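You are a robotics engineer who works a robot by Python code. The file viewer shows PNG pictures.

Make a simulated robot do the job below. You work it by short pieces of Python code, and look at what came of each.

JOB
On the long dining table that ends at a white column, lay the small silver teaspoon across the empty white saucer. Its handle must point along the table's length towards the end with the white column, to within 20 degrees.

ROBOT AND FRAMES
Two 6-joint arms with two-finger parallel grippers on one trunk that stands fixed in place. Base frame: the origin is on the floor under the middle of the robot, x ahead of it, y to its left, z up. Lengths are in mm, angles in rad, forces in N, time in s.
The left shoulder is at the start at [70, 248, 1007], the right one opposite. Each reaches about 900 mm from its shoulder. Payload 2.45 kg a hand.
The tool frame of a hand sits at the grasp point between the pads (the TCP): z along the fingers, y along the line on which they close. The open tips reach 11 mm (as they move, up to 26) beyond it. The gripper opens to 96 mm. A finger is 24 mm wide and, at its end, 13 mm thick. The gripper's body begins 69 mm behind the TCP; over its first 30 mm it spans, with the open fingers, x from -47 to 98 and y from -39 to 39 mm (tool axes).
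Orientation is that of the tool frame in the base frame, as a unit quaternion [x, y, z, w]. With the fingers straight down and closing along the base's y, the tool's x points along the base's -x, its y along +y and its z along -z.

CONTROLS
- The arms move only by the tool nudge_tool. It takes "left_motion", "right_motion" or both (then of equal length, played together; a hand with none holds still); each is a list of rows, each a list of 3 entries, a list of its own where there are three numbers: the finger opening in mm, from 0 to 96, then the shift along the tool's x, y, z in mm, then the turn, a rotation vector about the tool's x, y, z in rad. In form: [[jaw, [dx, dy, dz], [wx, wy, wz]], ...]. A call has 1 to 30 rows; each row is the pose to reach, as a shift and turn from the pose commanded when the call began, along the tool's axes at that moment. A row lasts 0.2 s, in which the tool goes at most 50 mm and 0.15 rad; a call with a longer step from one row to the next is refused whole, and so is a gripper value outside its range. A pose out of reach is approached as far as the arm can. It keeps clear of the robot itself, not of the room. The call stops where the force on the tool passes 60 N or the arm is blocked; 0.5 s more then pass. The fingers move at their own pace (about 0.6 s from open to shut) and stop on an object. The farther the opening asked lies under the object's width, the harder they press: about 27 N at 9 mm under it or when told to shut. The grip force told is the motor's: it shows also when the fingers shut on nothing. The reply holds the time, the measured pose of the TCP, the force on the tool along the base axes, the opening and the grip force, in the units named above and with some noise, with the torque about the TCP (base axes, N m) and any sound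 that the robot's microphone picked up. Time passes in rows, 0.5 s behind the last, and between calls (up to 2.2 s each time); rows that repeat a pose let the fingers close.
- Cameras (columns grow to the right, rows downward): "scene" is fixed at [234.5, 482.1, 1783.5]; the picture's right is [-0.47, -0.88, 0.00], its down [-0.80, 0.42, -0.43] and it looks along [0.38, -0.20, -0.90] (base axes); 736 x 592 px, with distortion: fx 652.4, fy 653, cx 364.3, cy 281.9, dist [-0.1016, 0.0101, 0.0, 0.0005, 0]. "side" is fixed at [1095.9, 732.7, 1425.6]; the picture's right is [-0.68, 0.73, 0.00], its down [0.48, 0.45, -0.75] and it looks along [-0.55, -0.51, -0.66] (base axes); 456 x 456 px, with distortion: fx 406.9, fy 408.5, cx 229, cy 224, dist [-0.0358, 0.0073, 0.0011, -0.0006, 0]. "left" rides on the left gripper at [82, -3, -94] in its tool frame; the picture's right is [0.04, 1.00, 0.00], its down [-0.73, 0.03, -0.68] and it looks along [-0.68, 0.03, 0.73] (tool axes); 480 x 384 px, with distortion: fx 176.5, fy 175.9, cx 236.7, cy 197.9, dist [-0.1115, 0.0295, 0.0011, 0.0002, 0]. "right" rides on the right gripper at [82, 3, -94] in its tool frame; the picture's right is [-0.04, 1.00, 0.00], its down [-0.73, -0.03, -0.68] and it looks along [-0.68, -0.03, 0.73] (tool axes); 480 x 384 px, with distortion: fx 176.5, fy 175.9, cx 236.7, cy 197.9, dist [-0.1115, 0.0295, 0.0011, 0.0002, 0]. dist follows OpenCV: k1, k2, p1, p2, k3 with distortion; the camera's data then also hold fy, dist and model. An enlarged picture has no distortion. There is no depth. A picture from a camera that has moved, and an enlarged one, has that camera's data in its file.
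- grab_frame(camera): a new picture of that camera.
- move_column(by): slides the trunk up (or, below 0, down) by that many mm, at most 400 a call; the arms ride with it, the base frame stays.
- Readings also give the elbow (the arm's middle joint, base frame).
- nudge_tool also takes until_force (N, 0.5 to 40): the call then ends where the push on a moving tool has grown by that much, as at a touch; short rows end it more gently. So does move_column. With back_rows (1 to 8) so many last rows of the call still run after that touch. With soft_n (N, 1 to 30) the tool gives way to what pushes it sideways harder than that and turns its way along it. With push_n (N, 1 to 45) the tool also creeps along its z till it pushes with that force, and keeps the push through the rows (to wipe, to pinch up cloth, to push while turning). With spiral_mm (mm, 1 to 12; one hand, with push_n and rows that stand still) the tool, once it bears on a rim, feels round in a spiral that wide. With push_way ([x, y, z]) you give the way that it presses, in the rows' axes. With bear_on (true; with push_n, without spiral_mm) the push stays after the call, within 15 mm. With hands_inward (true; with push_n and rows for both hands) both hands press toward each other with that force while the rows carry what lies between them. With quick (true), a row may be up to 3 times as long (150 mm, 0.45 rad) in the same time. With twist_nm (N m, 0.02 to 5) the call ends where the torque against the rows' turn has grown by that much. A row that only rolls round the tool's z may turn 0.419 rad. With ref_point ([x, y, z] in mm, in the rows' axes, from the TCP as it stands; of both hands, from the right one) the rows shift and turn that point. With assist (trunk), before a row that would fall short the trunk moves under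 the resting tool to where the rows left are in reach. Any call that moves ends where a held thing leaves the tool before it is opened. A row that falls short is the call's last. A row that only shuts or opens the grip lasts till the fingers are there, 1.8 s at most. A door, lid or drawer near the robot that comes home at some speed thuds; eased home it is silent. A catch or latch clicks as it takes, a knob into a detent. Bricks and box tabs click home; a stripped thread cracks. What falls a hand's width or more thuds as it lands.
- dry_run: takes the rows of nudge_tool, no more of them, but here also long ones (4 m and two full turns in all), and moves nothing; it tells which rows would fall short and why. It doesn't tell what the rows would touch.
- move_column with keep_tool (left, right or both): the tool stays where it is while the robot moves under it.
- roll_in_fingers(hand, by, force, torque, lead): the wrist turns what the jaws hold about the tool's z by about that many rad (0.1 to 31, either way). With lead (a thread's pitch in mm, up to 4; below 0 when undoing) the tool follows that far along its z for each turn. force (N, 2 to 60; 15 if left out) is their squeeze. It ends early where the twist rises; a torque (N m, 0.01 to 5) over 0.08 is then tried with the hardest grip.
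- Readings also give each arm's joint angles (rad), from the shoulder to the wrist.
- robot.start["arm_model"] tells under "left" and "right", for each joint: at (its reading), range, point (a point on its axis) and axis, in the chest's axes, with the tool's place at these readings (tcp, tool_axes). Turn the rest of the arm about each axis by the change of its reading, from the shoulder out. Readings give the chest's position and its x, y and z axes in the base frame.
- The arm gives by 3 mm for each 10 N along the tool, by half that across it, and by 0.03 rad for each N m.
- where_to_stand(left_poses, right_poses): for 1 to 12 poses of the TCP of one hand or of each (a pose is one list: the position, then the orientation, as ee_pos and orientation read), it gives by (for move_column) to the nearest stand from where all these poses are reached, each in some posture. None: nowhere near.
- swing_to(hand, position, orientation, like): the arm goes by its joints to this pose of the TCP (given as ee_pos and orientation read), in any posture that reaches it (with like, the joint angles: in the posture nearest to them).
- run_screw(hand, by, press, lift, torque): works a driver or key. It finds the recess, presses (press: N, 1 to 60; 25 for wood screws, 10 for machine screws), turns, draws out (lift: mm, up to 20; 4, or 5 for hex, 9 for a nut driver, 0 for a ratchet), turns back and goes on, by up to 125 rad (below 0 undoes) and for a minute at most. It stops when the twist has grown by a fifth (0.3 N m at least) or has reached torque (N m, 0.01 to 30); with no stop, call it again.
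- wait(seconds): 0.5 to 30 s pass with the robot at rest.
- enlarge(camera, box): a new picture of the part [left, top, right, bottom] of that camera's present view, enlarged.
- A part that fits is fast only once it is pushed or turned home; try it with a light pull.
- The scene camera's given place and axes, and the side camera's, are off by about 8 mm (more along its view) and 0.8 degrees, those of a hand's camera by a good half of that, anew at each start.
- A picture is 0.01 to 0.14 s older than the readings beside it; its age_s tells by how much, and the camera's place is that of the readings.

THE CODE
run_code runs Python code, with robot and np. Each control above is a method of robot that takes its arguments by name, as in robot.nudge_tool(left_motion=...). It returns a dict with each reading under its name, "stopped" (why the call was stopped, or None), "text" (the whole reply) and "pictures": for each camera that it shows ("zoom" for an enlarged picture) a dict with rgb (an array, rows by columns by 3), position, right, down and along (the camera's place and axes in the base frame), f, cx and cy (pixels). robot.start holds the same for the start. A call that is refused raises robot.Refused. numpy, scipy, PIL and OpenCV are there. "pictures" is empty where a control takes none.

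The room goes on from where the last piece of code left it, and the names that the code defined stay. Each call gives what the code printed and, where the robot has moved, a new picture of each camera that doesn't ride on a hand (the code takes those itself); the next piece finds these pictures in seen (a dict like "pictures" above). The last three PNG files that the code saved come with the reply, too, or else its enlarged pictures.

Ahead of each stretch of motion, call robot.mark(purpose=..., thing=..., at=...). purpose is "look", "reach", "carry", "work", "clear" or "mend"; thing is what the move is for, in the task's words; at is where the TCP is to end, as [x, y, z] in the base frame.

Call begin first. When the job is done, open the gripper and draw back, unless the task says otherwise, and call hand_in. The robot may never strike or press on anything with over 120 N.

Request:
begin()

```text
The code runs in /workdir/runs/start0.
time_s: 0.0
left_ee_pos: [679.6, 248.0, 997.2]
left_orientation: [0.0, 1.0, 0.0, 0.001]
left_contact_force: [-0.8, 0.8, 0.4]
left_wrist_torque: [0.02, 0.04, 0.01]
left_grip_width: 96.1
left_grip_force: 0.1
left_joint angles: [2.334, 0.0, 0.0, 0.981, 0.0, -1.347, 0.0]
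left_elbow: [363.3, 248.7, 1246.3]
right_ee_pos: [679.7, -249.1, 1009.7]
right_orientation: [0.001, 1.0, 0.0, -0.001]
right_contact_force: [-0.9, -1.0, 0.0]
right_wrist_torque: [0.05, -0.01, -0.03]
right_grip_width: 96.1
right_grip_force: 0.1
right_joint angles: [2.337, 0.0, 0.0, 0.942, -0.002, -1.389, 0.002]
right_elbow: [361.7, -247.7, 1246.1]
trunk travel left (down, up): [-491.0, 349.0]
chest position: [4.5, 0.6, 1006.5]
chest axes: [[1.0, 0.0, -0.0048], [0.0, 1.0, 0.0], [0.0048, 0.0, 1.0]]
at 0 s; pictures: scene, side
```

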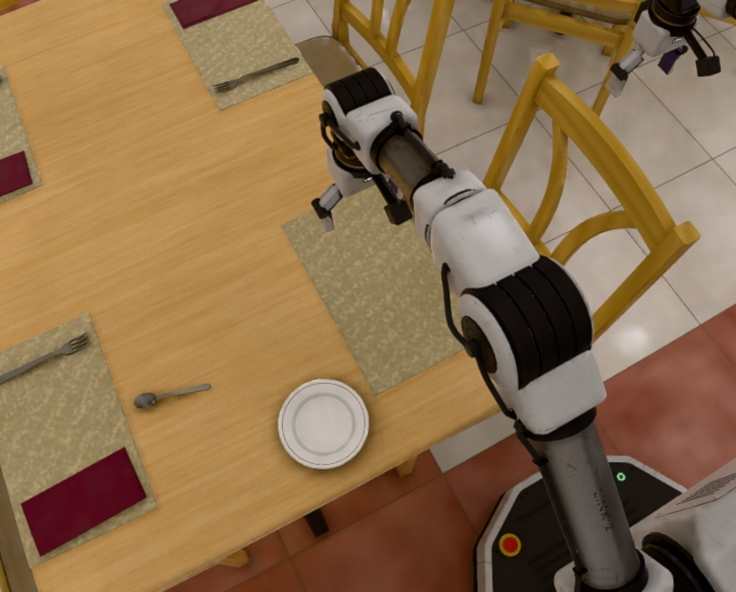

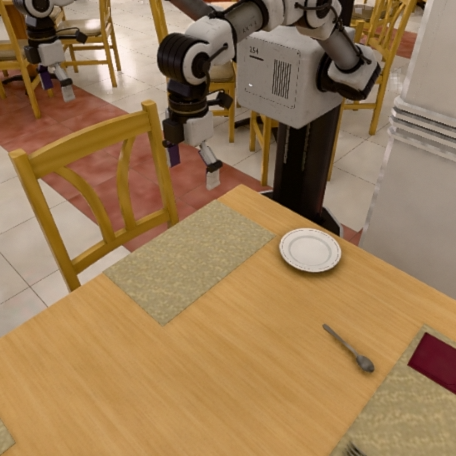

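```python
import numpy as np, cv2
from PIL import Image
S=robot.start
print(S.keys())
print({k:(v if k!='rgb' else v.shape) for k,v in S['pictures']['scene'].items()})
print(S['arm_model'])
for c in ['scene','side']:
    Image.fromarray(S['pictures'][c]['rgb']).resize((S['pictures'][c]['rgb'].shape[1]*2,S['pictures'][c]['rgb'].shape[0]*2),Image.LANCZOS).save(c+'0.png')
L=robot.grab_frame(camera='left')
print(L['text'])
Image.fromarray(L['pictures']['left']['rgb']).resize((1440,1152),Image.LANCZOS).save('left0.png')
```

```text
dict_keys(['stopped', 'text', 'time_s', 'left_ee_pos', 'left_orientation', 'left_contact_force', 'left_wrist_torque', 'left_grip_width', 'left_grip_force', 'left_joint angles', 'left_elbow', 'right_ee_pos', 'right_orientation', 'right_contact_force', 'right_wrist_torque', 'right_grip_width', 'right_grip_force', 'right_joint angles', 'right_elbow', 'trunk travel left (down, up)', 'chest position', 'chest axes', 'pictures', 'arm_model'])
{'position': array([ 234.5,  482.1, 1783.5]), 'right': array([-0.4694, -0.883 ,  0.    ]), 'down': array([-0.7952,  0.4227, -0.4347]), 'along': array([ 0.3839, -0.2041, -0.9006]), 'f': 652.4, 'cx': 364.3, 'cy': 281.9, 'fy': 653.0, 'dist': array([-0.1016,  0.0101,  0.    ,  0.0005,  0.    ]), 'model': 'radial', 'age_s': 0.137, 'rgb': (592, 736, 3)}
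{'left': {'at': [2.33298, 0.0, 0.0, 0.9807, 0.00052, -1.34687, -0.00052], 'range': [[-1.15192, 2.96706], [-0.40143, 2.56563], [0.0, 0.0], [0.03491, 2.51327], [-2.86234, 2.86234], [-2.00713, 2.00713], [-3.00197, 3.00197]], 'point': [[65.2, 175.9, 0.6], [65.2, 248.2, 0.6], [146.4, 248.2, 78.8], [357.3, 248.2, 239.0], [461.2, 248.2, 248.2], [668.0, 248.2, 203.3], [668.5, 248.2, 148.3]], 'axis': [[0.0, -1.0, 0.0], [-0.6939, 0.0, 0.7201], [0.0, 0.0, 0.0], [0.0, 1.0, 0.0], [-0.9772, 0.0, 0.2121], [0.0001, -1.0, 0.0005], [-0.0101, 0.0005, 0.9999]], 'slides': [False, False, False, False, False, False, False], 'tcp': [670.1, 248.1, -3.3], 'tool_axes': [[-0.9999, 0.0004, -0.0101], [0.0004, 1.0, -0.0005], [0.0101, -0.0005, -0.9999]]}, 'right': {'at': [2.33665, 0.0, 0.0, 0.94318, -0.00087, -1.38963, 0.00105], 'range': [[-1.15192, 2.96706], [-0.40143, 2.56563], [0.0, 0.0], [0.03491, 2.51327], [-2.86234, 2.86234], [-2.00713, 2.00713], [-3.00197, 3.00197]], 'point': [[65.2, -175.9, 0.6], [65.2, -248.3, 0.6], [146.1, -248.3, 79.1], [356.4, -248.3, 240.1], [459.8, -248.3, 253.5], [668.3, -248.3, 217.2], [668.8, -248.3, 162.2]], 'axis': [[0.0, -1.0, 0.0], [0.6966, 0.0, -0.7175], [0.0, 0.0, 0.0], [0.0, 1.0, 0.0001], [0.9851, 0.0, -0.1718], [0.0001, -1.0, 0.0008], [0.0085, -0.0008, -1.0]], 'slides': [False, False, False, False, False, False, False], 'tcp': [670.1, -248.5, 10.6], 'tool_axes': [[-1.0, 0.001, -0.0085], [0.001, 1.0, -0.0008], [0.0085, -0.0008, -1.0]]}}
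taken
at 0 s; pictures: scene0.png, side0.png, left0.png
```

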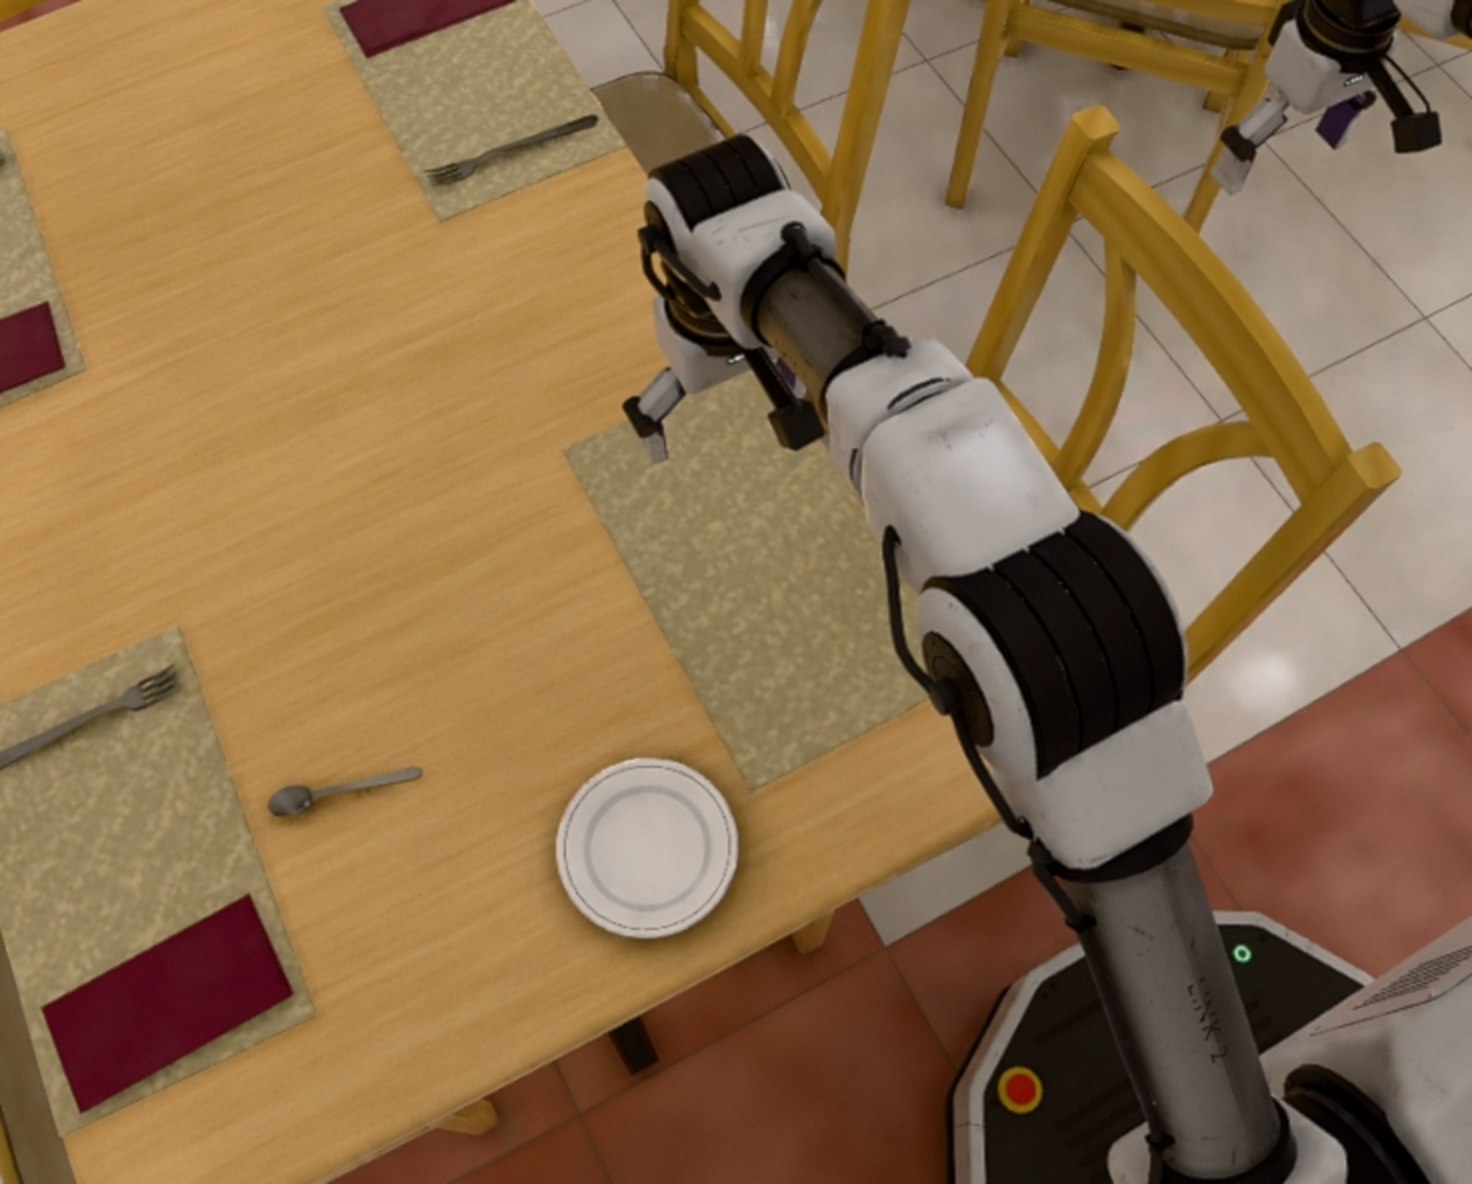

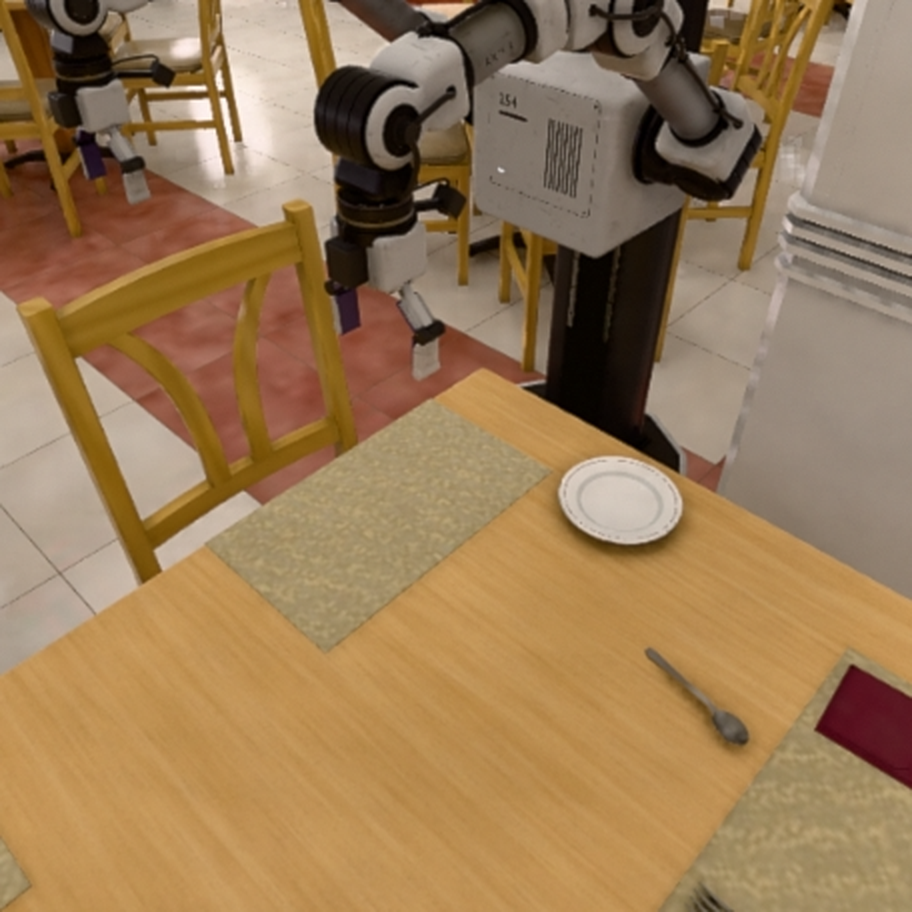

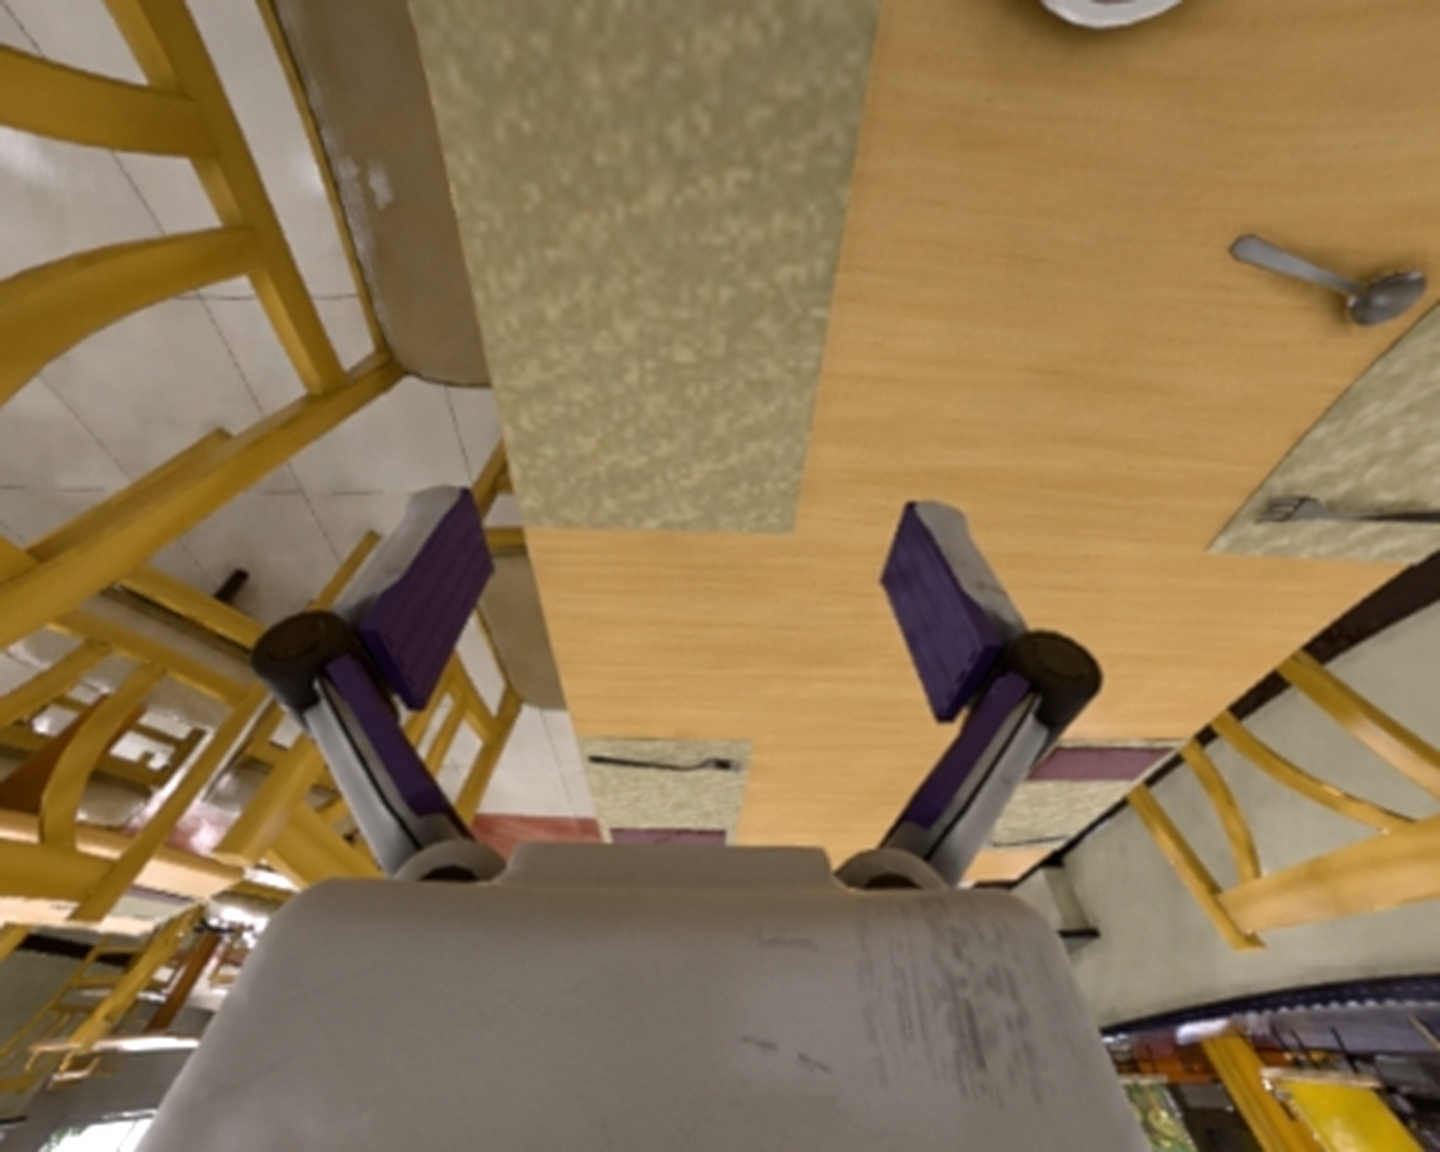

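```python
def ray(p,u,v):
    K=np.array([[p['f'],0,p['cx']],[0,p.get('fy',p['f']),p['cy']],[0,0,1]])
    d=p.get('dist',None)
    if d is None: d=np.zeros(5)
    x,y=cv2.undistortPointsIter(np.array([[[u,v]]],float),K,np.array(d,float),None,None,(cv2.TERM_CRITERIA_COUNT|cv2.TERM_CRITERIA_EPS,100,1e-9))[0,0]
    r=x*np.array(p['right'])+y*np.array(p['down'])+np.array(p['along'])
    return np.array(p['position'],float),r/np.linalg.norm(r)
def onz(p,u,v,z):
    o,r=ray(p,u,v); return o+r*(z-o[2])/r[2]
def tri(*obs):
    A=np.zeros((3,3));b=np.zeros(3);R=[ray(*o) for o in obs]
    for o,r in R:
        M=np.eye(3)-np.outer(r,r);A+=M;b+=M@o
    X=np.linalg.solve(A,b)
    return X,[round(float(np.linalg.norm(np.cross(X-o,r))),1) for o,r in R]
def proj(p,X):
    X=np.atleast_2d(np.array(X,float))-p['position']
    x=X@p['right'];y=X@p['down'];z=X@p['along'];x=x/z;y=y/z
    d=p.get('dist',None)
    if d is not None:
        k1,k2,p1,p2,k3=d;r2=x*x+y*y;f=1+k1*r2+k2*r2**2+k3*r2**3
        x,y=x*f+2*p1*x*y+p2*(r2+2*x*x),y*f+p1*(r2+2*y*y)+2*p2*x*y
    return np.stack([x*p['f']+p['cx'],y*p.get('fy',p['f'])+p['cy']],1)
np.set_printoptions(precision=1,suppress=True)
sc=S['pictures']['scene'];sd=S['pictures']['side'];l0=L['pictures']['left']
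print({k:(v if k!='rgb' else v.shape) for k,v in l0.items()})
pairs={'handle':((422,773),(648,651),(1230,245)),'bowl':((268,805),(746,742),(1425,290)),'matA':((750,790),(553,472),None),'matB':((564,452),(327,652),(795,532)),'matC':((179,626),None,(1207,552)),'matD':((314,1015),(848,650),None),'saucer':((647,848),(620,500),None),'matE':((440,221),(31,886),(752,740))}
for k,v in pairs.items():
    obs=[]
    for p,uv,s in zip((sc,sd,l0),v,(2,2,3)):
        if uv: obs.append((p,(uv[0]+.5)/s-.5,(uv[1]+.5)/s-.5))
    print(k,tri(*obs), tri(*obs[:2]))
Z={}
for n,c,b in [('a','scene',[120,350,230,440]),('b','scene',[263,365,383,485]),('c','side',[310,310,390,390])]:
    Z[n]=robot.enlarge(camera=c,box=b)['pictures']['zoom']; print(Z[n]['rgb'].shape)
```

```text
{'position': array([ 597.3,  245.2, 1089.6]), 'right': array([-0.,  1.,  0.]), 'down': array([0.7, 0. , 0.7]), 'along': array([ 0.7,  0. , -0.7]), 'f': 176.5, 'cx': 236.7, 'cy': 197.9, 'fy': 175.9, 'dist': array([-0.1,  0. ,  0. ,  0. ,  0. ]), 'model': 'radial', 'age_s': 0.135, 'rgb': (384, 480, 3)}
handle (array([624.8, 554.1, 745.7]), [7.1, 5.2, 3.9]) (array([627.2, 555.4, 750.1]), [5.5, 5.5])
bowl (array([649.4, 675.5, 755.7]), [10.2, 7.5, 9.5]) (array([655.8, 676. , 761.9]), [6.6, 6.6])
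matA (array([488.7, 325.4, 748.7]), [3.2, 3.2]) (array([488.7, 325.4, 748.7]), [3.2, 3.2])
matB (array([844.9, 324. , 749.8]), [4.9, 2.9, 3.8]) (array([846. , 326.7, 755.4]), [2.6, 2.6])
matC (array([849.2, 703.1, 743.3]), [2.7, 2.7]) (array([849.2, 703.1, 743.3]), [2.7, 2.7])
matD (array([487.5, 702.9, 747.6]), [8.1, 8.1]) (array([487.5, 702.9, 747.6]), [8.1, 8.1])
saucer (array([482.9, 419.9, 760.5]), [5.0, 5.0]) (array([482.9, 419.9, 760.5]), [5.0, 5.0])
matE (array([1149.2,  321.1,  751.5]), [7.7, 3.0, 5.8]) (array([1145.4,  327.7,  764. ]), [0.7, 0.7])
(589, 736, 3)
(589, 736, 3)
(456, 456, 3)
at 0 s; pictures: 003_zoom.png, 004_zoom.png, 005_zoom.png
```

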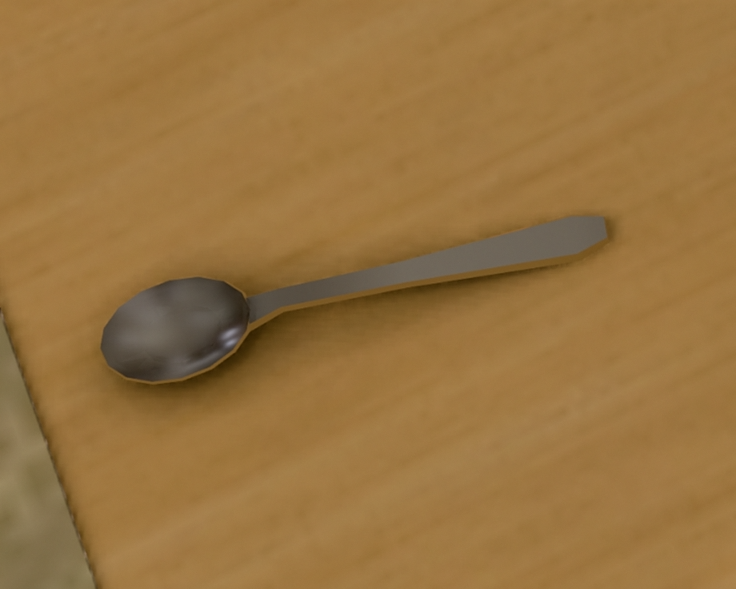

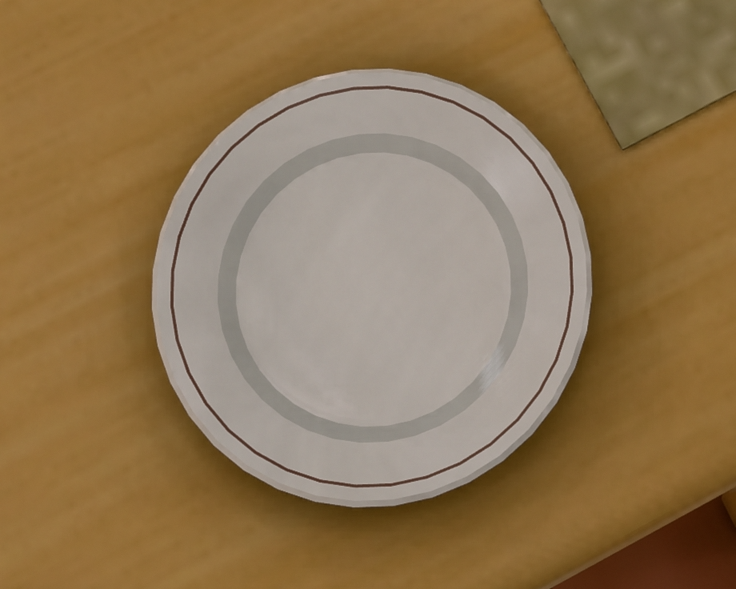

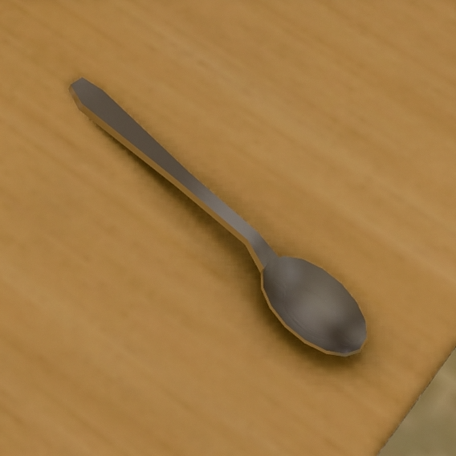

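```python
def h(uv,s): return ((uv[0]+.5)/s-.5,(uv[1]+.5)/s-.5)
for uv in [(483,368),(720,495),(911,600),(0,682),(205,545)]:
    print('side table',uv,onz(sd,*h(uv,2),750))
for uv in [(1000,820),(330,1182),(535,0),(625,150),(0,930),(72,1182)]:
    print('scene table',uv,onz(sc,*h(uv,2),750))
for uv in [(720,490),(785,270),(805,190),(855,0)]:
    o,r=ray(sd,*h(uv,2)); print('col edge',[o+r*(x-o[0])/r[0] for x in (380,300,200,100,0,-100)])
for uv in [(330,1183),(600,1183),(950,1183)]:
    print('scene floor',[onz(sc,*h(uv,2),z) for z in (0,750,1200)])
R0=robot.grab_frame(camera='right')
Image.fromarray(R0['pictures']['right']['rgb']).rotate(180).resize((1440,1152),Image.LANCZOS).save('right0.png')
Z['d']=robot.enlarge(camera='side',box=[270,210,350,290])['pictures']['zoom']
Image.fromarray(Z['d']['rgb']).resize((912,912),Image.LANCZOS).save('d.png')
Z['e']=robot.enlarge(camera='side',box=[156,0,456,300])['pictures']['zoom']
Image.fromarray(Z['e']['rgb']).resize((912,912),Image.LANCZOS).save('e.png')
```

```text
side table (483, 368) [389.  117.8 750. ]
side table (720, 495) [386.3 491.9 750. ]
side table (911, 600) [387.3 718.5 750. ]
side table (0, 682) [1082.3  119.1  750. ]
side table (205, 545) [847.3 114.4 750. ]
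scene table (1000, 820) [369.3 162.1 750. ]
scene table (330, 1182) [367.6 744.3 750. ]
scene table (535, 0) [1411.   108.1  750. ]
scene table (625, 150) [1153.6  117.7  750. ]
scene table (0, 930) [662.3 919.3 750. ]
scene table (72, 1182) [453.4 922.2 750. ]
col edge [array([380. , 488. , 751.1]), array([300. , 460.7, 675.8]), array([200. , 426.5, 581.6]), array([100. , 392.3, 487.3]), array([  0. , 358.1, 393.1]), array([-100. ,  323.9,  298.9])]
col edge [array([ 380. ,  488.8, 1043.4]), array([ 300. ,  461.5, 1000.7]), array([200. , 427.4, 947.3]), array([100. , 393.3, 893.9]), array([  0. , 359.3, 840.5]), array([-100. ,  325.2,  787.2])]
col edge [array([ 380. ,  486.1, 1122.4]), array([ 300. ,  458.6, 1088.5]), array([ 200. ,  424.1, 1046.2]), array([ 100. ,  389.7, 1003.8]), array([  0. , 355.2, 961.5]), array([-100. ,  320.8,  919.1])]
col edge [array([ 380. ,  483.4, 1276.2]), array([ 300. ,  455.5, 1259.5]), array([ 200. ,  420.7, 1238.6]), array([ 100. ,  385.9, 1217.7]), array([   0. ,  351. , 1196.8]), array([-100. ,  316.2, 1176. ])]
scene floor [array([463., 935.,   0.]), array([366.9, 744.5, 750. ]), array([ 309.3,  630.3, 1200. ])]
scene floor [array([307.3, 627.8,   0. ]), array([276.7, 566.6, 750. ]), array([ 258.3,  529.8, 1200. ])]
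scene floor [array([ 99. , 238.6,   0. ]), array([156., 341., 750.]), array([ 190.2,  402.4, 1200. ])]
at 0 s; pictures: right0.png, d.png, e.png
```

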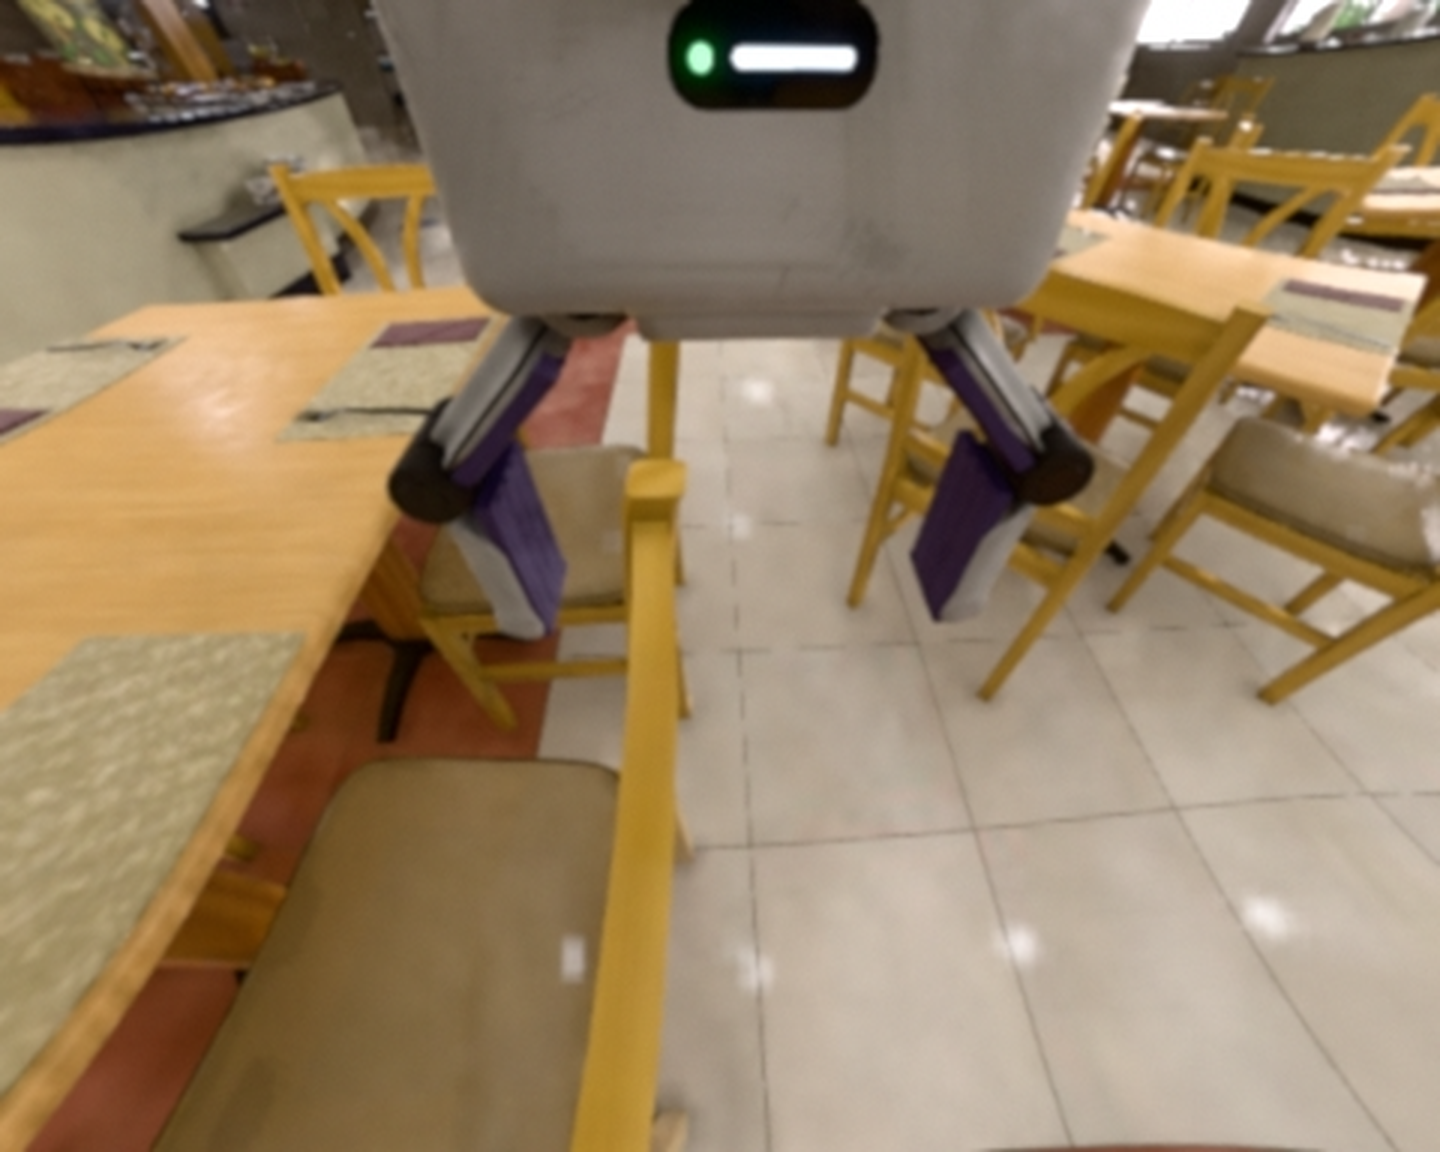

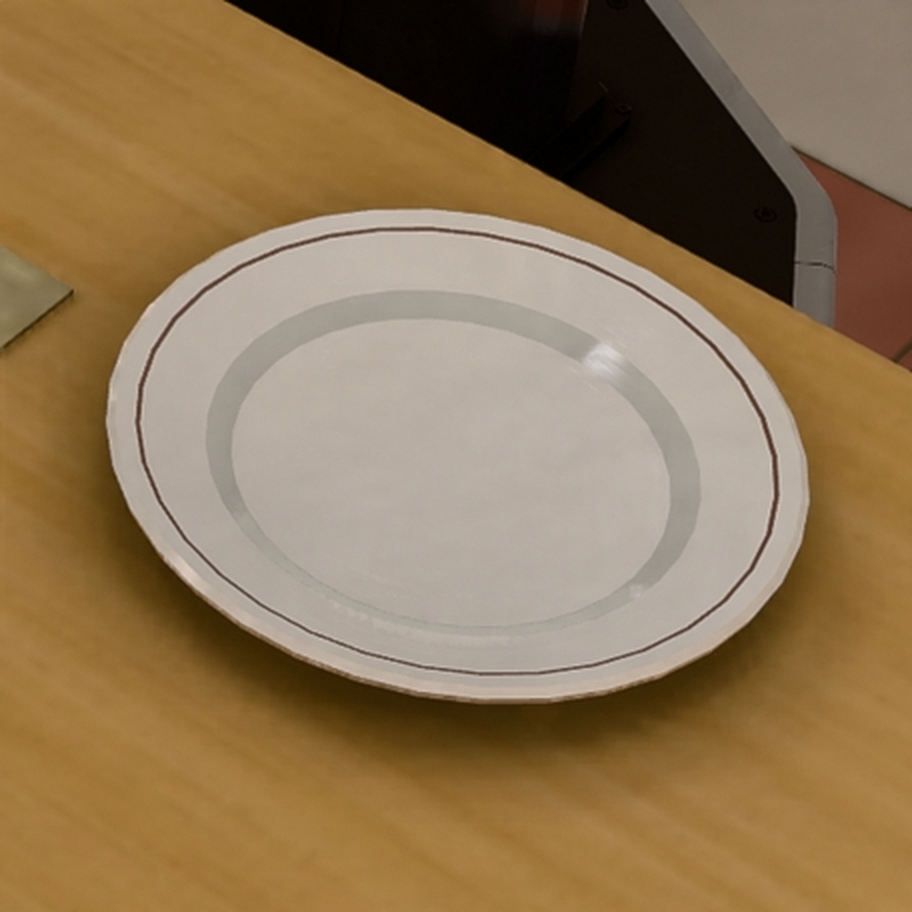

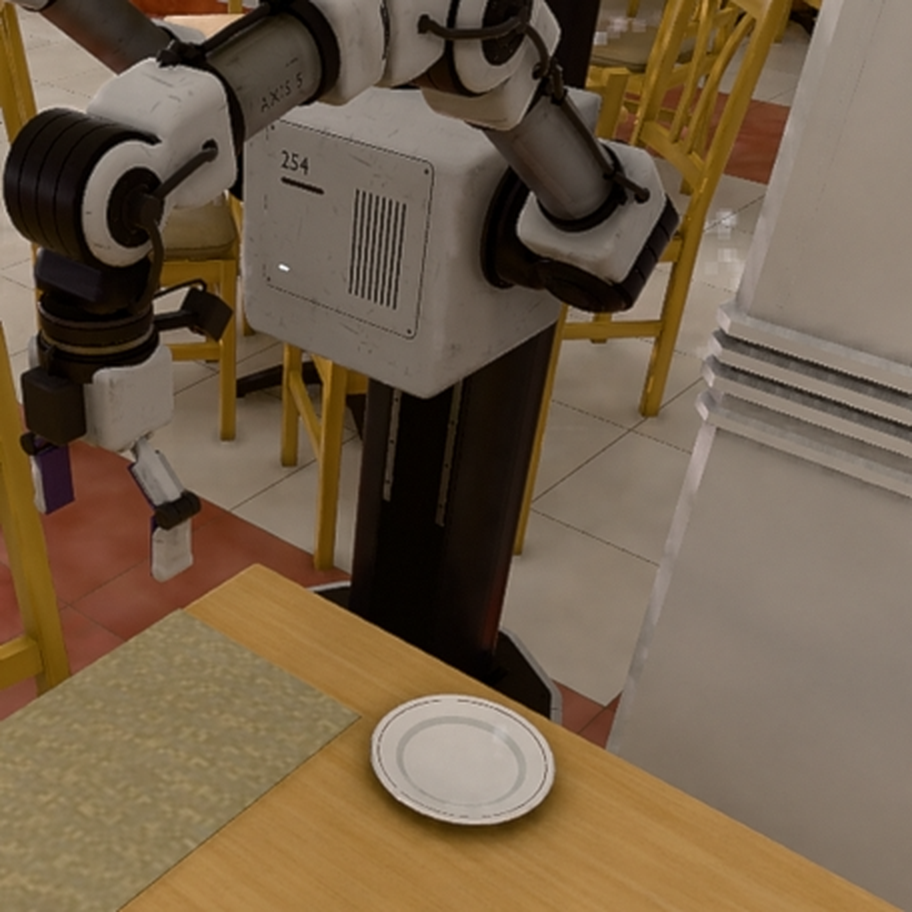

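```python
from scipy.spatial.transform import Rotation as Rot
from scipy.optimize import least_squares
M=S['arm_model']['left']
def fk(q,rd=S):
    Rm=np.eye(3);t=np.zeros(3);pts=[]
    for i in range(7):
        p=np.array(M['point'][i]);a=np.array(M['axis'][i])
        pts.append(Rm@p+t)
        Ri=Rot.from_rotvec(a*(q[i]-M['at'][i])).as_matrix()
        t=Rm@(p-Ri@p)+t;Rm=Rm@Ri
    C=np.array(rd['chest axes']).T;c=np.array(rd['chest position'])
    return C@(Rm@np.array(M['tcp'])+t)+c, C@Rm@np.array(M['tool_axes']).T, np.array(pts)@C.T+c
def Rdown(yawdeg):
    a=np.radians(yawdeg);x=np.array([np.cos(a),np.sin(a),0]);z=np.array([0,0,-1.]);return np.stack([x,np.cross(z,x),z],1)
def ik(P,Rt,q0):
    def f(q):
        p,Rm,_=fk(q);return np.r_[p-P,300*Rot.from_matrix(Rm@Rt.T).as_rotvec(),q[2]]
    return least_squares(f,q0).x
q=np.array(S['left_joint angles']);print(fk(q)[0])
for P,y in [((660,430,950),220),((637,612,880),257),((637,612,777),257),((637,612,830),257),((560,515,850),220),((483,420,795),180),((483,420,920),180)]:
    q=ik(np.array(P,float),Rdown(y),q);p,_,pts=fk(q)
    seg=np.linspace(pts[1],pts[3],50)
    dd=[np.min(np.hypot(np.maximum(seg[:,0]-cx,0),np.maximum(cy-seg[:,1],0))) for cx,cy in [(200,424),(150,407),(100,390)]]
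    print(P,np.round(q,2).tolist(),'elbow',pts[3],'col dist',np.array(dd))
# spoon features
f={'hend':((606,228),(76,82)),'neck':((248,298+0),(277,256)),'neck2':((250,322),(264,265)),'tip':((101,345),(358,352)),'bend':((281,306),(247,239)),'wide':((571,254),(84,103))}
for k,(a,c) in f.items(): print(k,tri((Z['a'],*a),(Z['c'],*c)))
```

```text
[ 674.5  248.8 1000.5]
(660, 430, 950) [2.28, 0.32, 0.0, 0.99, -0.22, -1.28, 0.51] elbow [ 359.5  367.5 1216.8] col dist [112.8 116.  119.2]
(637, 612, 880) [2.01, 0.59, -0.0, 0.55, -0.24, -1.4, 0.85] elbow [ 366.8  456.3 1110.8] col dist [69.  83.7 98.4]
(637, 612, 777) [1.86, 0.59, -0.0, 0.61, -0.17, -1.21, 0.83] elbow [ 376.8  459.3 1066.1] col dist [70.9 85.2 99.4]
(637, 612, 830) [1.95, 0.59, 0.0, 0.61, -0.22, -1.29, 0.85] elbow [ 370.2  459.1 1093.9] col dist [68.9 83.6 98.3]
(560, 515, 850) [2.42, 0.63, 0.0, 1.43, -0.57, -0.96, 0.6] elbow [ 292.9  471.6 1213.4] col dist [32.  55.2 78.5]
(483, 420, 795) [2.5, 0.61, -0.0, 1.92, -0.84, -0.66, 0.33] elbow [ 278.8  464.8 1234.3] col dist [28.3 52.4 76.4]
(483, 420, 920) [2.76, 0.57, -0.0, 1.86, -0.66, -0.95, 0.19] elbow [ 217.1  452.  1288.1] col dist [ 0.  27.9 58.4]
hend (array([627.4, 554.5, 752.4]), [5.5, 5.5])
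neck (array([647.7, 640.9, 764.3]), [4.7, 4.7])
neck2 (array([646.1, 641.1, 755. ]), [7.8, 7.8])
tip (array([655.9, 677.1, 759. ]), [6.3, 6.3])
bend (array([644.6, 632.5, 759.3]), [7.4, 7.4])
wide (array([628.2, 562.7, 747. ]), [8.5, 8.5])
at 0 s; pictures: none, as the robot has not moved
```

```python
print('red/white side',onz(Z['d'],*h((793,148),2),0),onz(Z['d'],*h((911,208),2),0))
for uv in [(150,168),(520,368),(0,292),(255,497)]: print('side floor',onz(sd,*h(uv,2),0))
for uv in [(886,946),(860,900),(1471,606),(580,1113),(556,1062)]: print('scene floor',onz(sc,*h(uv,2),0))
Z['f']=robot.enlarge(camera='scene',box=[160,400,520,592])['pictures']['zoom']
Z['g']=robot.enlarge(camera='side',box=[356,60,456,180])['pictures']['zoom']
Z['h']=robot.enlarge(camera='side',box=[316,170,456,310])['pictures']['zoom']
```

```text
red/white side [-492.8   52.1    0. ] [-493.5  114.4    0. ]
side floor [ -511.1 -2632.2     0. ]
side floor [-471.3 -484.3    0. ]
side floor [  402.3 -2073.5     0. ]
side floor [ 395.6 -616.2    0. ]
scene floor [394.2 158.8   0. ]
scene floor [464.2 158.5   0. ]
scene floor [ 393.5 -900.7    0. ]
scene floor [395.  613.5   0. ]
scene floor [466.4 613.9   0. ]
at 0 s; pictures: 009_zoom.png, 010_zoom.png, 011_zoom.png
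```

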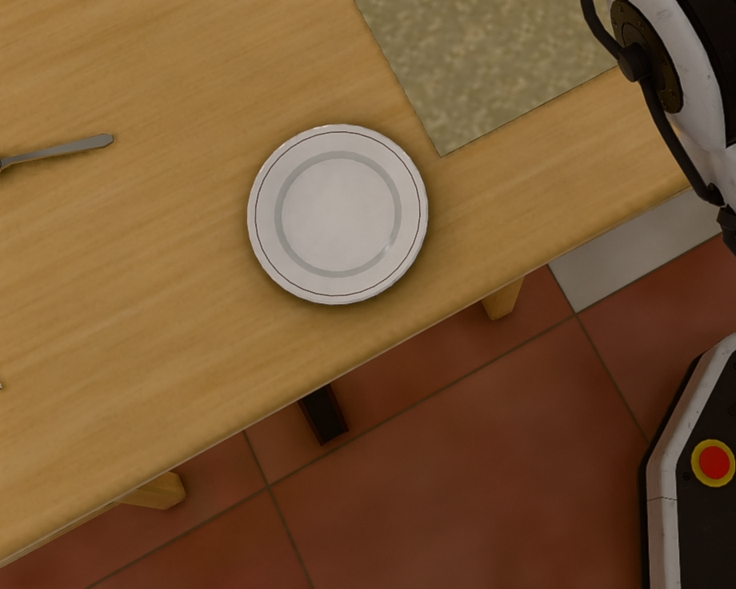

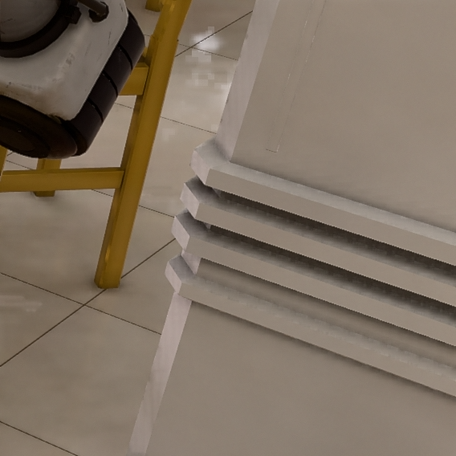

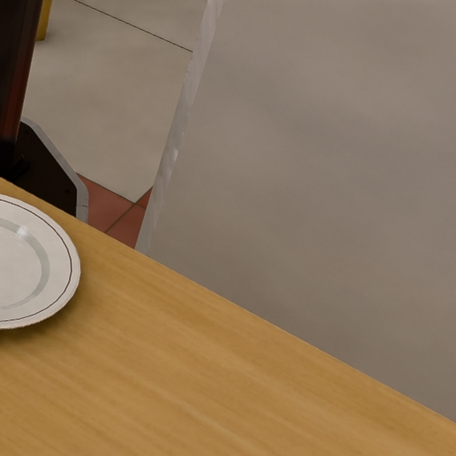

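```python
def clear(P,Rt,dz,q0,cols=((160,405),(200,422))):
    q=ik(np.array(P,float)-[0,0,dz],Rt,q0);p,_,pts=fk(q)
    err=np.linalg.norm(p+[0,0,dz]-P)
    u=pts[2]-pts[1];u/=np.linalg.norm(u)
    s=np.arange(100,377,5.);C=pts[1]+s[:,None]*u;r=np.where(s<260,42,62)
    C=np.vstack([C,pts[3]]);r=np.r_[r,75]
    dd=[np.min(np.hypot(np.maximum(C[:,0]-cx,0),np.maximum(cy-C[:,1],0))-r) for cx,cy in cols]
    return q,err,pts[3]+[0,0,dz],np.array(dd)
q0=np.array([2.2,.5,0,1.2,-.3,-1.,.5])
for dz in (0,60,100,150,200,250,300,340):
    print('dz',dz)
    for P,y in [((637,612,777),257),((560,515,850),220),((483,420,795),180),((483,420,860),180),((540,380,900),180)]:
        q,e,el,dd=clear(P,Rdown(y),dz,q0);print('  ',P,np.round(q,2).tolist(),round(e,1),el,dd)
```

```text
dz 0
   (637, 612, 777) [1.86, 0.59, 0.0, 0.61, -0.17, -1.21, 0.83] 0.0 [ 376.8  459.3 1066.1] [33.6 18.9]
   (560, 515, 850) [2.42, 0.63, 0.0, 1.43, -0.57, -0.96, 0.6] 0.0 [ 292.9  471.6 1213.4] [-13.9 -43.3]
   (483, 420, 795) [2.5, 0.61, 0.0, 1.92, -0.84, -0.66, 0.33] 0.0 [ 278.8  464.8 1234.3] [-24.1 -48.6]
   (483, 420, 860) [2.65, 0.6, -0.0, 1.91, -0.76, -0.81, 0.26] 0.0 [ 244.4  461.5 1264.5] [-47.2 -62. ]
   (540, 380, 900) [2.58, 0.37, -0.0, 1.72, -0.41, -0.87, 0.07] 0.0 [ 283.6  385.3 1285.7] [11.3  1.5]
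dz 60
   (637, 612, 777) [1.72, 0.58, 0.0, 0.54, -0.09, -1.15, 0.8] 0.0 [ 384.3  456.1 1081.8] [37.7 27.4]
   (560, 515, 850) [2.3, 0.64, -0.0, 1.45, -0.57, -0.84, 0.6] 0.0 [ 314.3  473.3 1245.6] [  2.6 -31.6]
   (483, 420, 795) [2.34, 0.6, 0.0, 1.9, -0.9, -0.53, 0.38] 0.0 [ 313.4  460.9 1261.2] [  2.1 -26.7]
   (483, 420, 860) [2.51, 0.61, -0.0, 1.92, -0.84, -0.67, 0.32] 0.0 [ 276.1  464.9 1296.8] [-26.2 -50.4]
   (540, 380, 900) [2.47, 0.38, 0.0, 1.75, -0.45, -0.73, 0.1] 0.0 [ 311.3  389.6 1319.7] [22.1 12.5]
dz 100
   (637, 612, 777) [1.58, 0.57, -0.0, 0.42, -0.01, -1.16, 0.78] 0.0 [ 386.3  451.8 1080.1] [40.6 32.3]
   (560, 515, 850) [2.22, 0.63, -0.0, 1.43, -0.54, -0.76, 0.58] 0.0 [ 330.   471.6 1264.1] [ 11.7 -20.4]
   (483, 420, 795) [2.23, 0.58, 0.0, 1.88, -0.92, -0.44, 0.4] 0.0 [ 336.5  454.9 1275.7] [ 20.3 -10.7]
   (483, 420, 860) [2.41, 0.61, -0.0, 1.92, -0.88, -0.58, 0.36] 0.0 [ 298.8  463.3 1315.7] [ -9.1 -35.9]
   (540, 380, 900) [2.39, 0.39, -0.0, 1.76, -0.47, -0.64, 0.12] 0.0 [ 330.9  390.5 1338.9] [32.8 20.4]
dz 150
   (637, 612, 777) [1.37, 0.55, 0.0, 0.18, 0.11, -1.21, 0.76] 4.0 [ 377.2  445.6 1062.7] [42.3 32.3]
   (560, 515, 850) [2.1, 0.62, 0.0, 1.4, -0.49, -0.67, 0.54] 0.0 [ 350.2  466.7 1283.4] [21.3 -4.4]
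   (483, 420, 795) [2.09, 0.55, 0.0, 1.82, -0.92, -0.33, 0.4] 0.0 [ 363.5  444.2 1289.6] [34. 11.]
   (483, 420, 860) [2.28, 0.59, 0.0, 1.89, -0.92, -0.47, 0.39] 0.0 [ 327.9  457.4 1335.6] [ 13.4 -17. ]
   (540, 380, 900) [2.28, 0.38, -0.0, 1.75, -0.49, -0.54, 0.13] 0.0 [ 355.4  389.1 1358.9] [48.6 31. ]
dz 200
   (637, 612, 777) [1.29, 0.54, 0.0, 0.18, 0.16, -1.12, 0.76] 14.0 [ 370.9  441.6 1087.2] [42.9 31. ]
   (560, 515, 850) [1.97, 0.59, -0.0, 1.34, -0.39, -0.6, 0.47] 0.0 [ 369.2  458.8 1298. ] [30.9 12.2]
   (483, 420, 795) [1.95, 0.51, -0.0, 1.74, -0.85, -0.24, 0.36] 0.0 [ 386.7  431.  1299. ] [45.9 31.8]
   (483, 420, 860) [2.13, 0.56, -0.0, 1.84, -0.92, -0.36, 0.41] 0.0 [ 355.7  447.7 1351. ] [30.1  4.5]
   (540, 380, 900) [2.16, 0.37, -0.0, 1.72, -0.48, -0.45, 0.12] 0.0 [ 378.6  385.3 1374.5] [61.3 44.5]
dz 250
   (637, 612, 777) [1.21, 0.52, -0.0, 0.18, 0.2, -1.03, 0.75] 26.7 [ 363.2  436.7 1112.9] [43.5 29.2]
   (560, 515, 850) [1.83, 0.56, 0.0, 1.26, -0.26, -0.54, 0.38] 0.0 [ 385.3  448.7 1307.4] [39.8 27.7]
   (483, 420, 795) [1.8, 0.46, -0.0, 1.65, -0.66, -0.17, 0.2] 0.0 [ 404.   416.5 1304.2] [55.8 49.8]
   (483, 420, 860) [1.99, 0.52, 0.0, 1.77, -0.88, -0.27, 0.38] 0.0 [ 380.3  435.2 1361.6] [42.5 25.8]
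   (540, 380, 900) [2.03, 0.35, 0.0, 1.66, -0.43, -0.38, 0.09] 0.0 [ 399.1  379.3 1385.8] [67.9 59. ]
dz 300
   (637, 612, 777) [1.14, 0.51, 0.0, 0.18, 0.25, -0.93, 0.75] 42.2 [ 354.5  431.1 1140. ] [44.1 27.2]
   (560, 515, 850) [1.68, 0.52, 0.0, 1.15, -0.11, -0.52, 0.27] 0.0 [ 396.4  437.  1311.5] [47.6 40.8]
   (483, 420, 795) [1.66, 0.42, 0.0, 1.52, -0.28, -0.13, -0.14] 0.0 [ 414.4  401.6 1306.2] [63.8 63. ]
   (483, 420, 860) [1.85, 0.48, -0.0, 1.68, -0.73, -0.19, 0.26] 0.0 [ 399.5  420.9 1368. ] [53.1 44.8]
   (540, 380, 900) [1.9, 0.33, -0.0, 1.59, -0.35, -0.32, 0.02] 0.0 [ 415.5  371.7 1393.4] [73.7 72.8]
dz 340
   (637, 612, 777) [1.08, 0.49, 0.0, 0.18, 0.28, -0.86, 0.74] 56.8 [ 346.9  426.2 1162.8] [44.6 25.6]
   (560, 515, 850) [1.56, 0.49, 0.0, 1.03, 0.02, -0.52, 0.19] 0.0 [ 400.1  426.8 1310.5] [52.8 48.6]
   (483, 420, 795) [1.54, 0.38, 0.0, 1.41, -3.06, 0.13, 2.68] 0.0 [ 417.   389.8 1305.8] [68.9 69.6]
   (483, 420, 860) [1.73, 0.44, -0.0, 1.59, -0.49, -0.15, 0.05] 0.0 [ 410.2  409.  1370.6] [60.  57.4]
   (540, 380, 900) [1.8, 0.31, 0.0, 1.51, -0.25, -0.28, -0.06] 0.0 [ 424.9  364.8 1397. ] [77.7 81.2]
at 0 s; pictures: none, as the robot has not moved
```

```python
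def pose(rd): return np.array(rd['left_ee_pos'],float),Rot.from_quat(rd['left_orientation']).as_matrix()
def rows(P0,R0_,way):
    return [[float(j),(R0_.T@(np.array(P)-P0)).tolist(),Rot.from_matrix(R0_.T@Rm).as_rotvec().tolist()] for j,P,Rm in way]
def ease(n): 
    t=np.arange(1,n+1)/n; return t*t*(3-2*t)
robot.mark(purpose='reach',thing='small silver teaspoon',at=[638,612,835])
r=robot.move_column(by=100,keep_tool='left');print(r['text'])
P0,Rm0=pose(r);P1=np.array([638,612,835.])
way=[(96+(30-96)*s,P0+(P1-P0)*np.array([s,s,s**1.3]),Rdown(180+77.5*s)) for s in ease(15)]
dz=r['chest position'][2]-S['chest position'][2]
qq=np.array(r['left_joint angles'])
for j,P,Rm in way:
    qq,e,el,dd=clear(P,Rm,dz,qq);print(P,round(e,1),dd)
rw=rows(P0,Rm0,way)
print(robot.dry_run(left_motion=rw)['text'])
```

```text
time_s: 2.1
left_ee_pos: [679.0, 247.2, 995.0]
left_orientation: [0.0, 1.0, 0.0, 0.0]
left_contact_force: [-1.0, -0.3, 0.2]
left_wrist_torque: [0.01, -0.03, 0.02]
left_grip_width: 96.1
left_grip_force: 0.1
left_joint angles: [2.248, 0.0, 0.0, 1.141, 0.0, -1.101, -0.002]
left_elbow: [380.6, 247.1, 1315.6]
right_ee_pos: [678.8, -249.0, 1108.0]
right_orientation: [0.001, 1.0, -0.001, -0.001]
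right_contact_force: [-0.2, 0.0, 0.3]
right_wrist_torque: [-0.01, 0.02, 0.01]
right_grip_width: 96.1
right_grip_force: 0.0
right_joint angles: [2.337, 0.0, 0.0, 0.948, -0.002, -1.388, 0.0]
right_elbow: [361.3, -249.5, 1342.0]
trunk travel left (down, up): [-591.0, 249.0]
chest position: [5.5, -0.9, 1106.1]
chest axes: [[1.0, 0.0, -0.005], [0.0, 1.0, 0.0], [0.005, 0.0, 1.0]]
[678.5 251.8 994.4] 0.0 [113.6 125.6]
[677.  264.9 991.9] 0.0 [110.7 119.7]
[674.7 285.1 986.6] 0.0 [105.9 110.6]
[671.8 311.2 978.4] 0.0 [99.2 99.1]
[668.4 341.8 967.3] 0.0 [90.8 85.8]
[664.6 375.6 953.8] 0.0 [81.3 71.9]
[660.5 411.4 938.3] 0.0 [71.4 58.4]
[656.5 447.8 921.5] 0.0 [62.  46.5]
[652.4 483.6 904. ] 0.0 [53.8 37.1]
[648.6 517.4 886.7] 0.0 [47.3 30.5]
[645.2 548.  870.5] 0.0 [42.6 26.8]
[642.3 574.1 856.3] 0.0 [39.6 25.3]
[640.  594.3 845. ] 0.0 [37.8 25. ]
[638.5 607.4 837.6] 0.0 [37.  25.2]
[638. 612. 835.] 0.0 [36.7 25.4]
every row is in reach
at 2 s; pictures: scene, side
```

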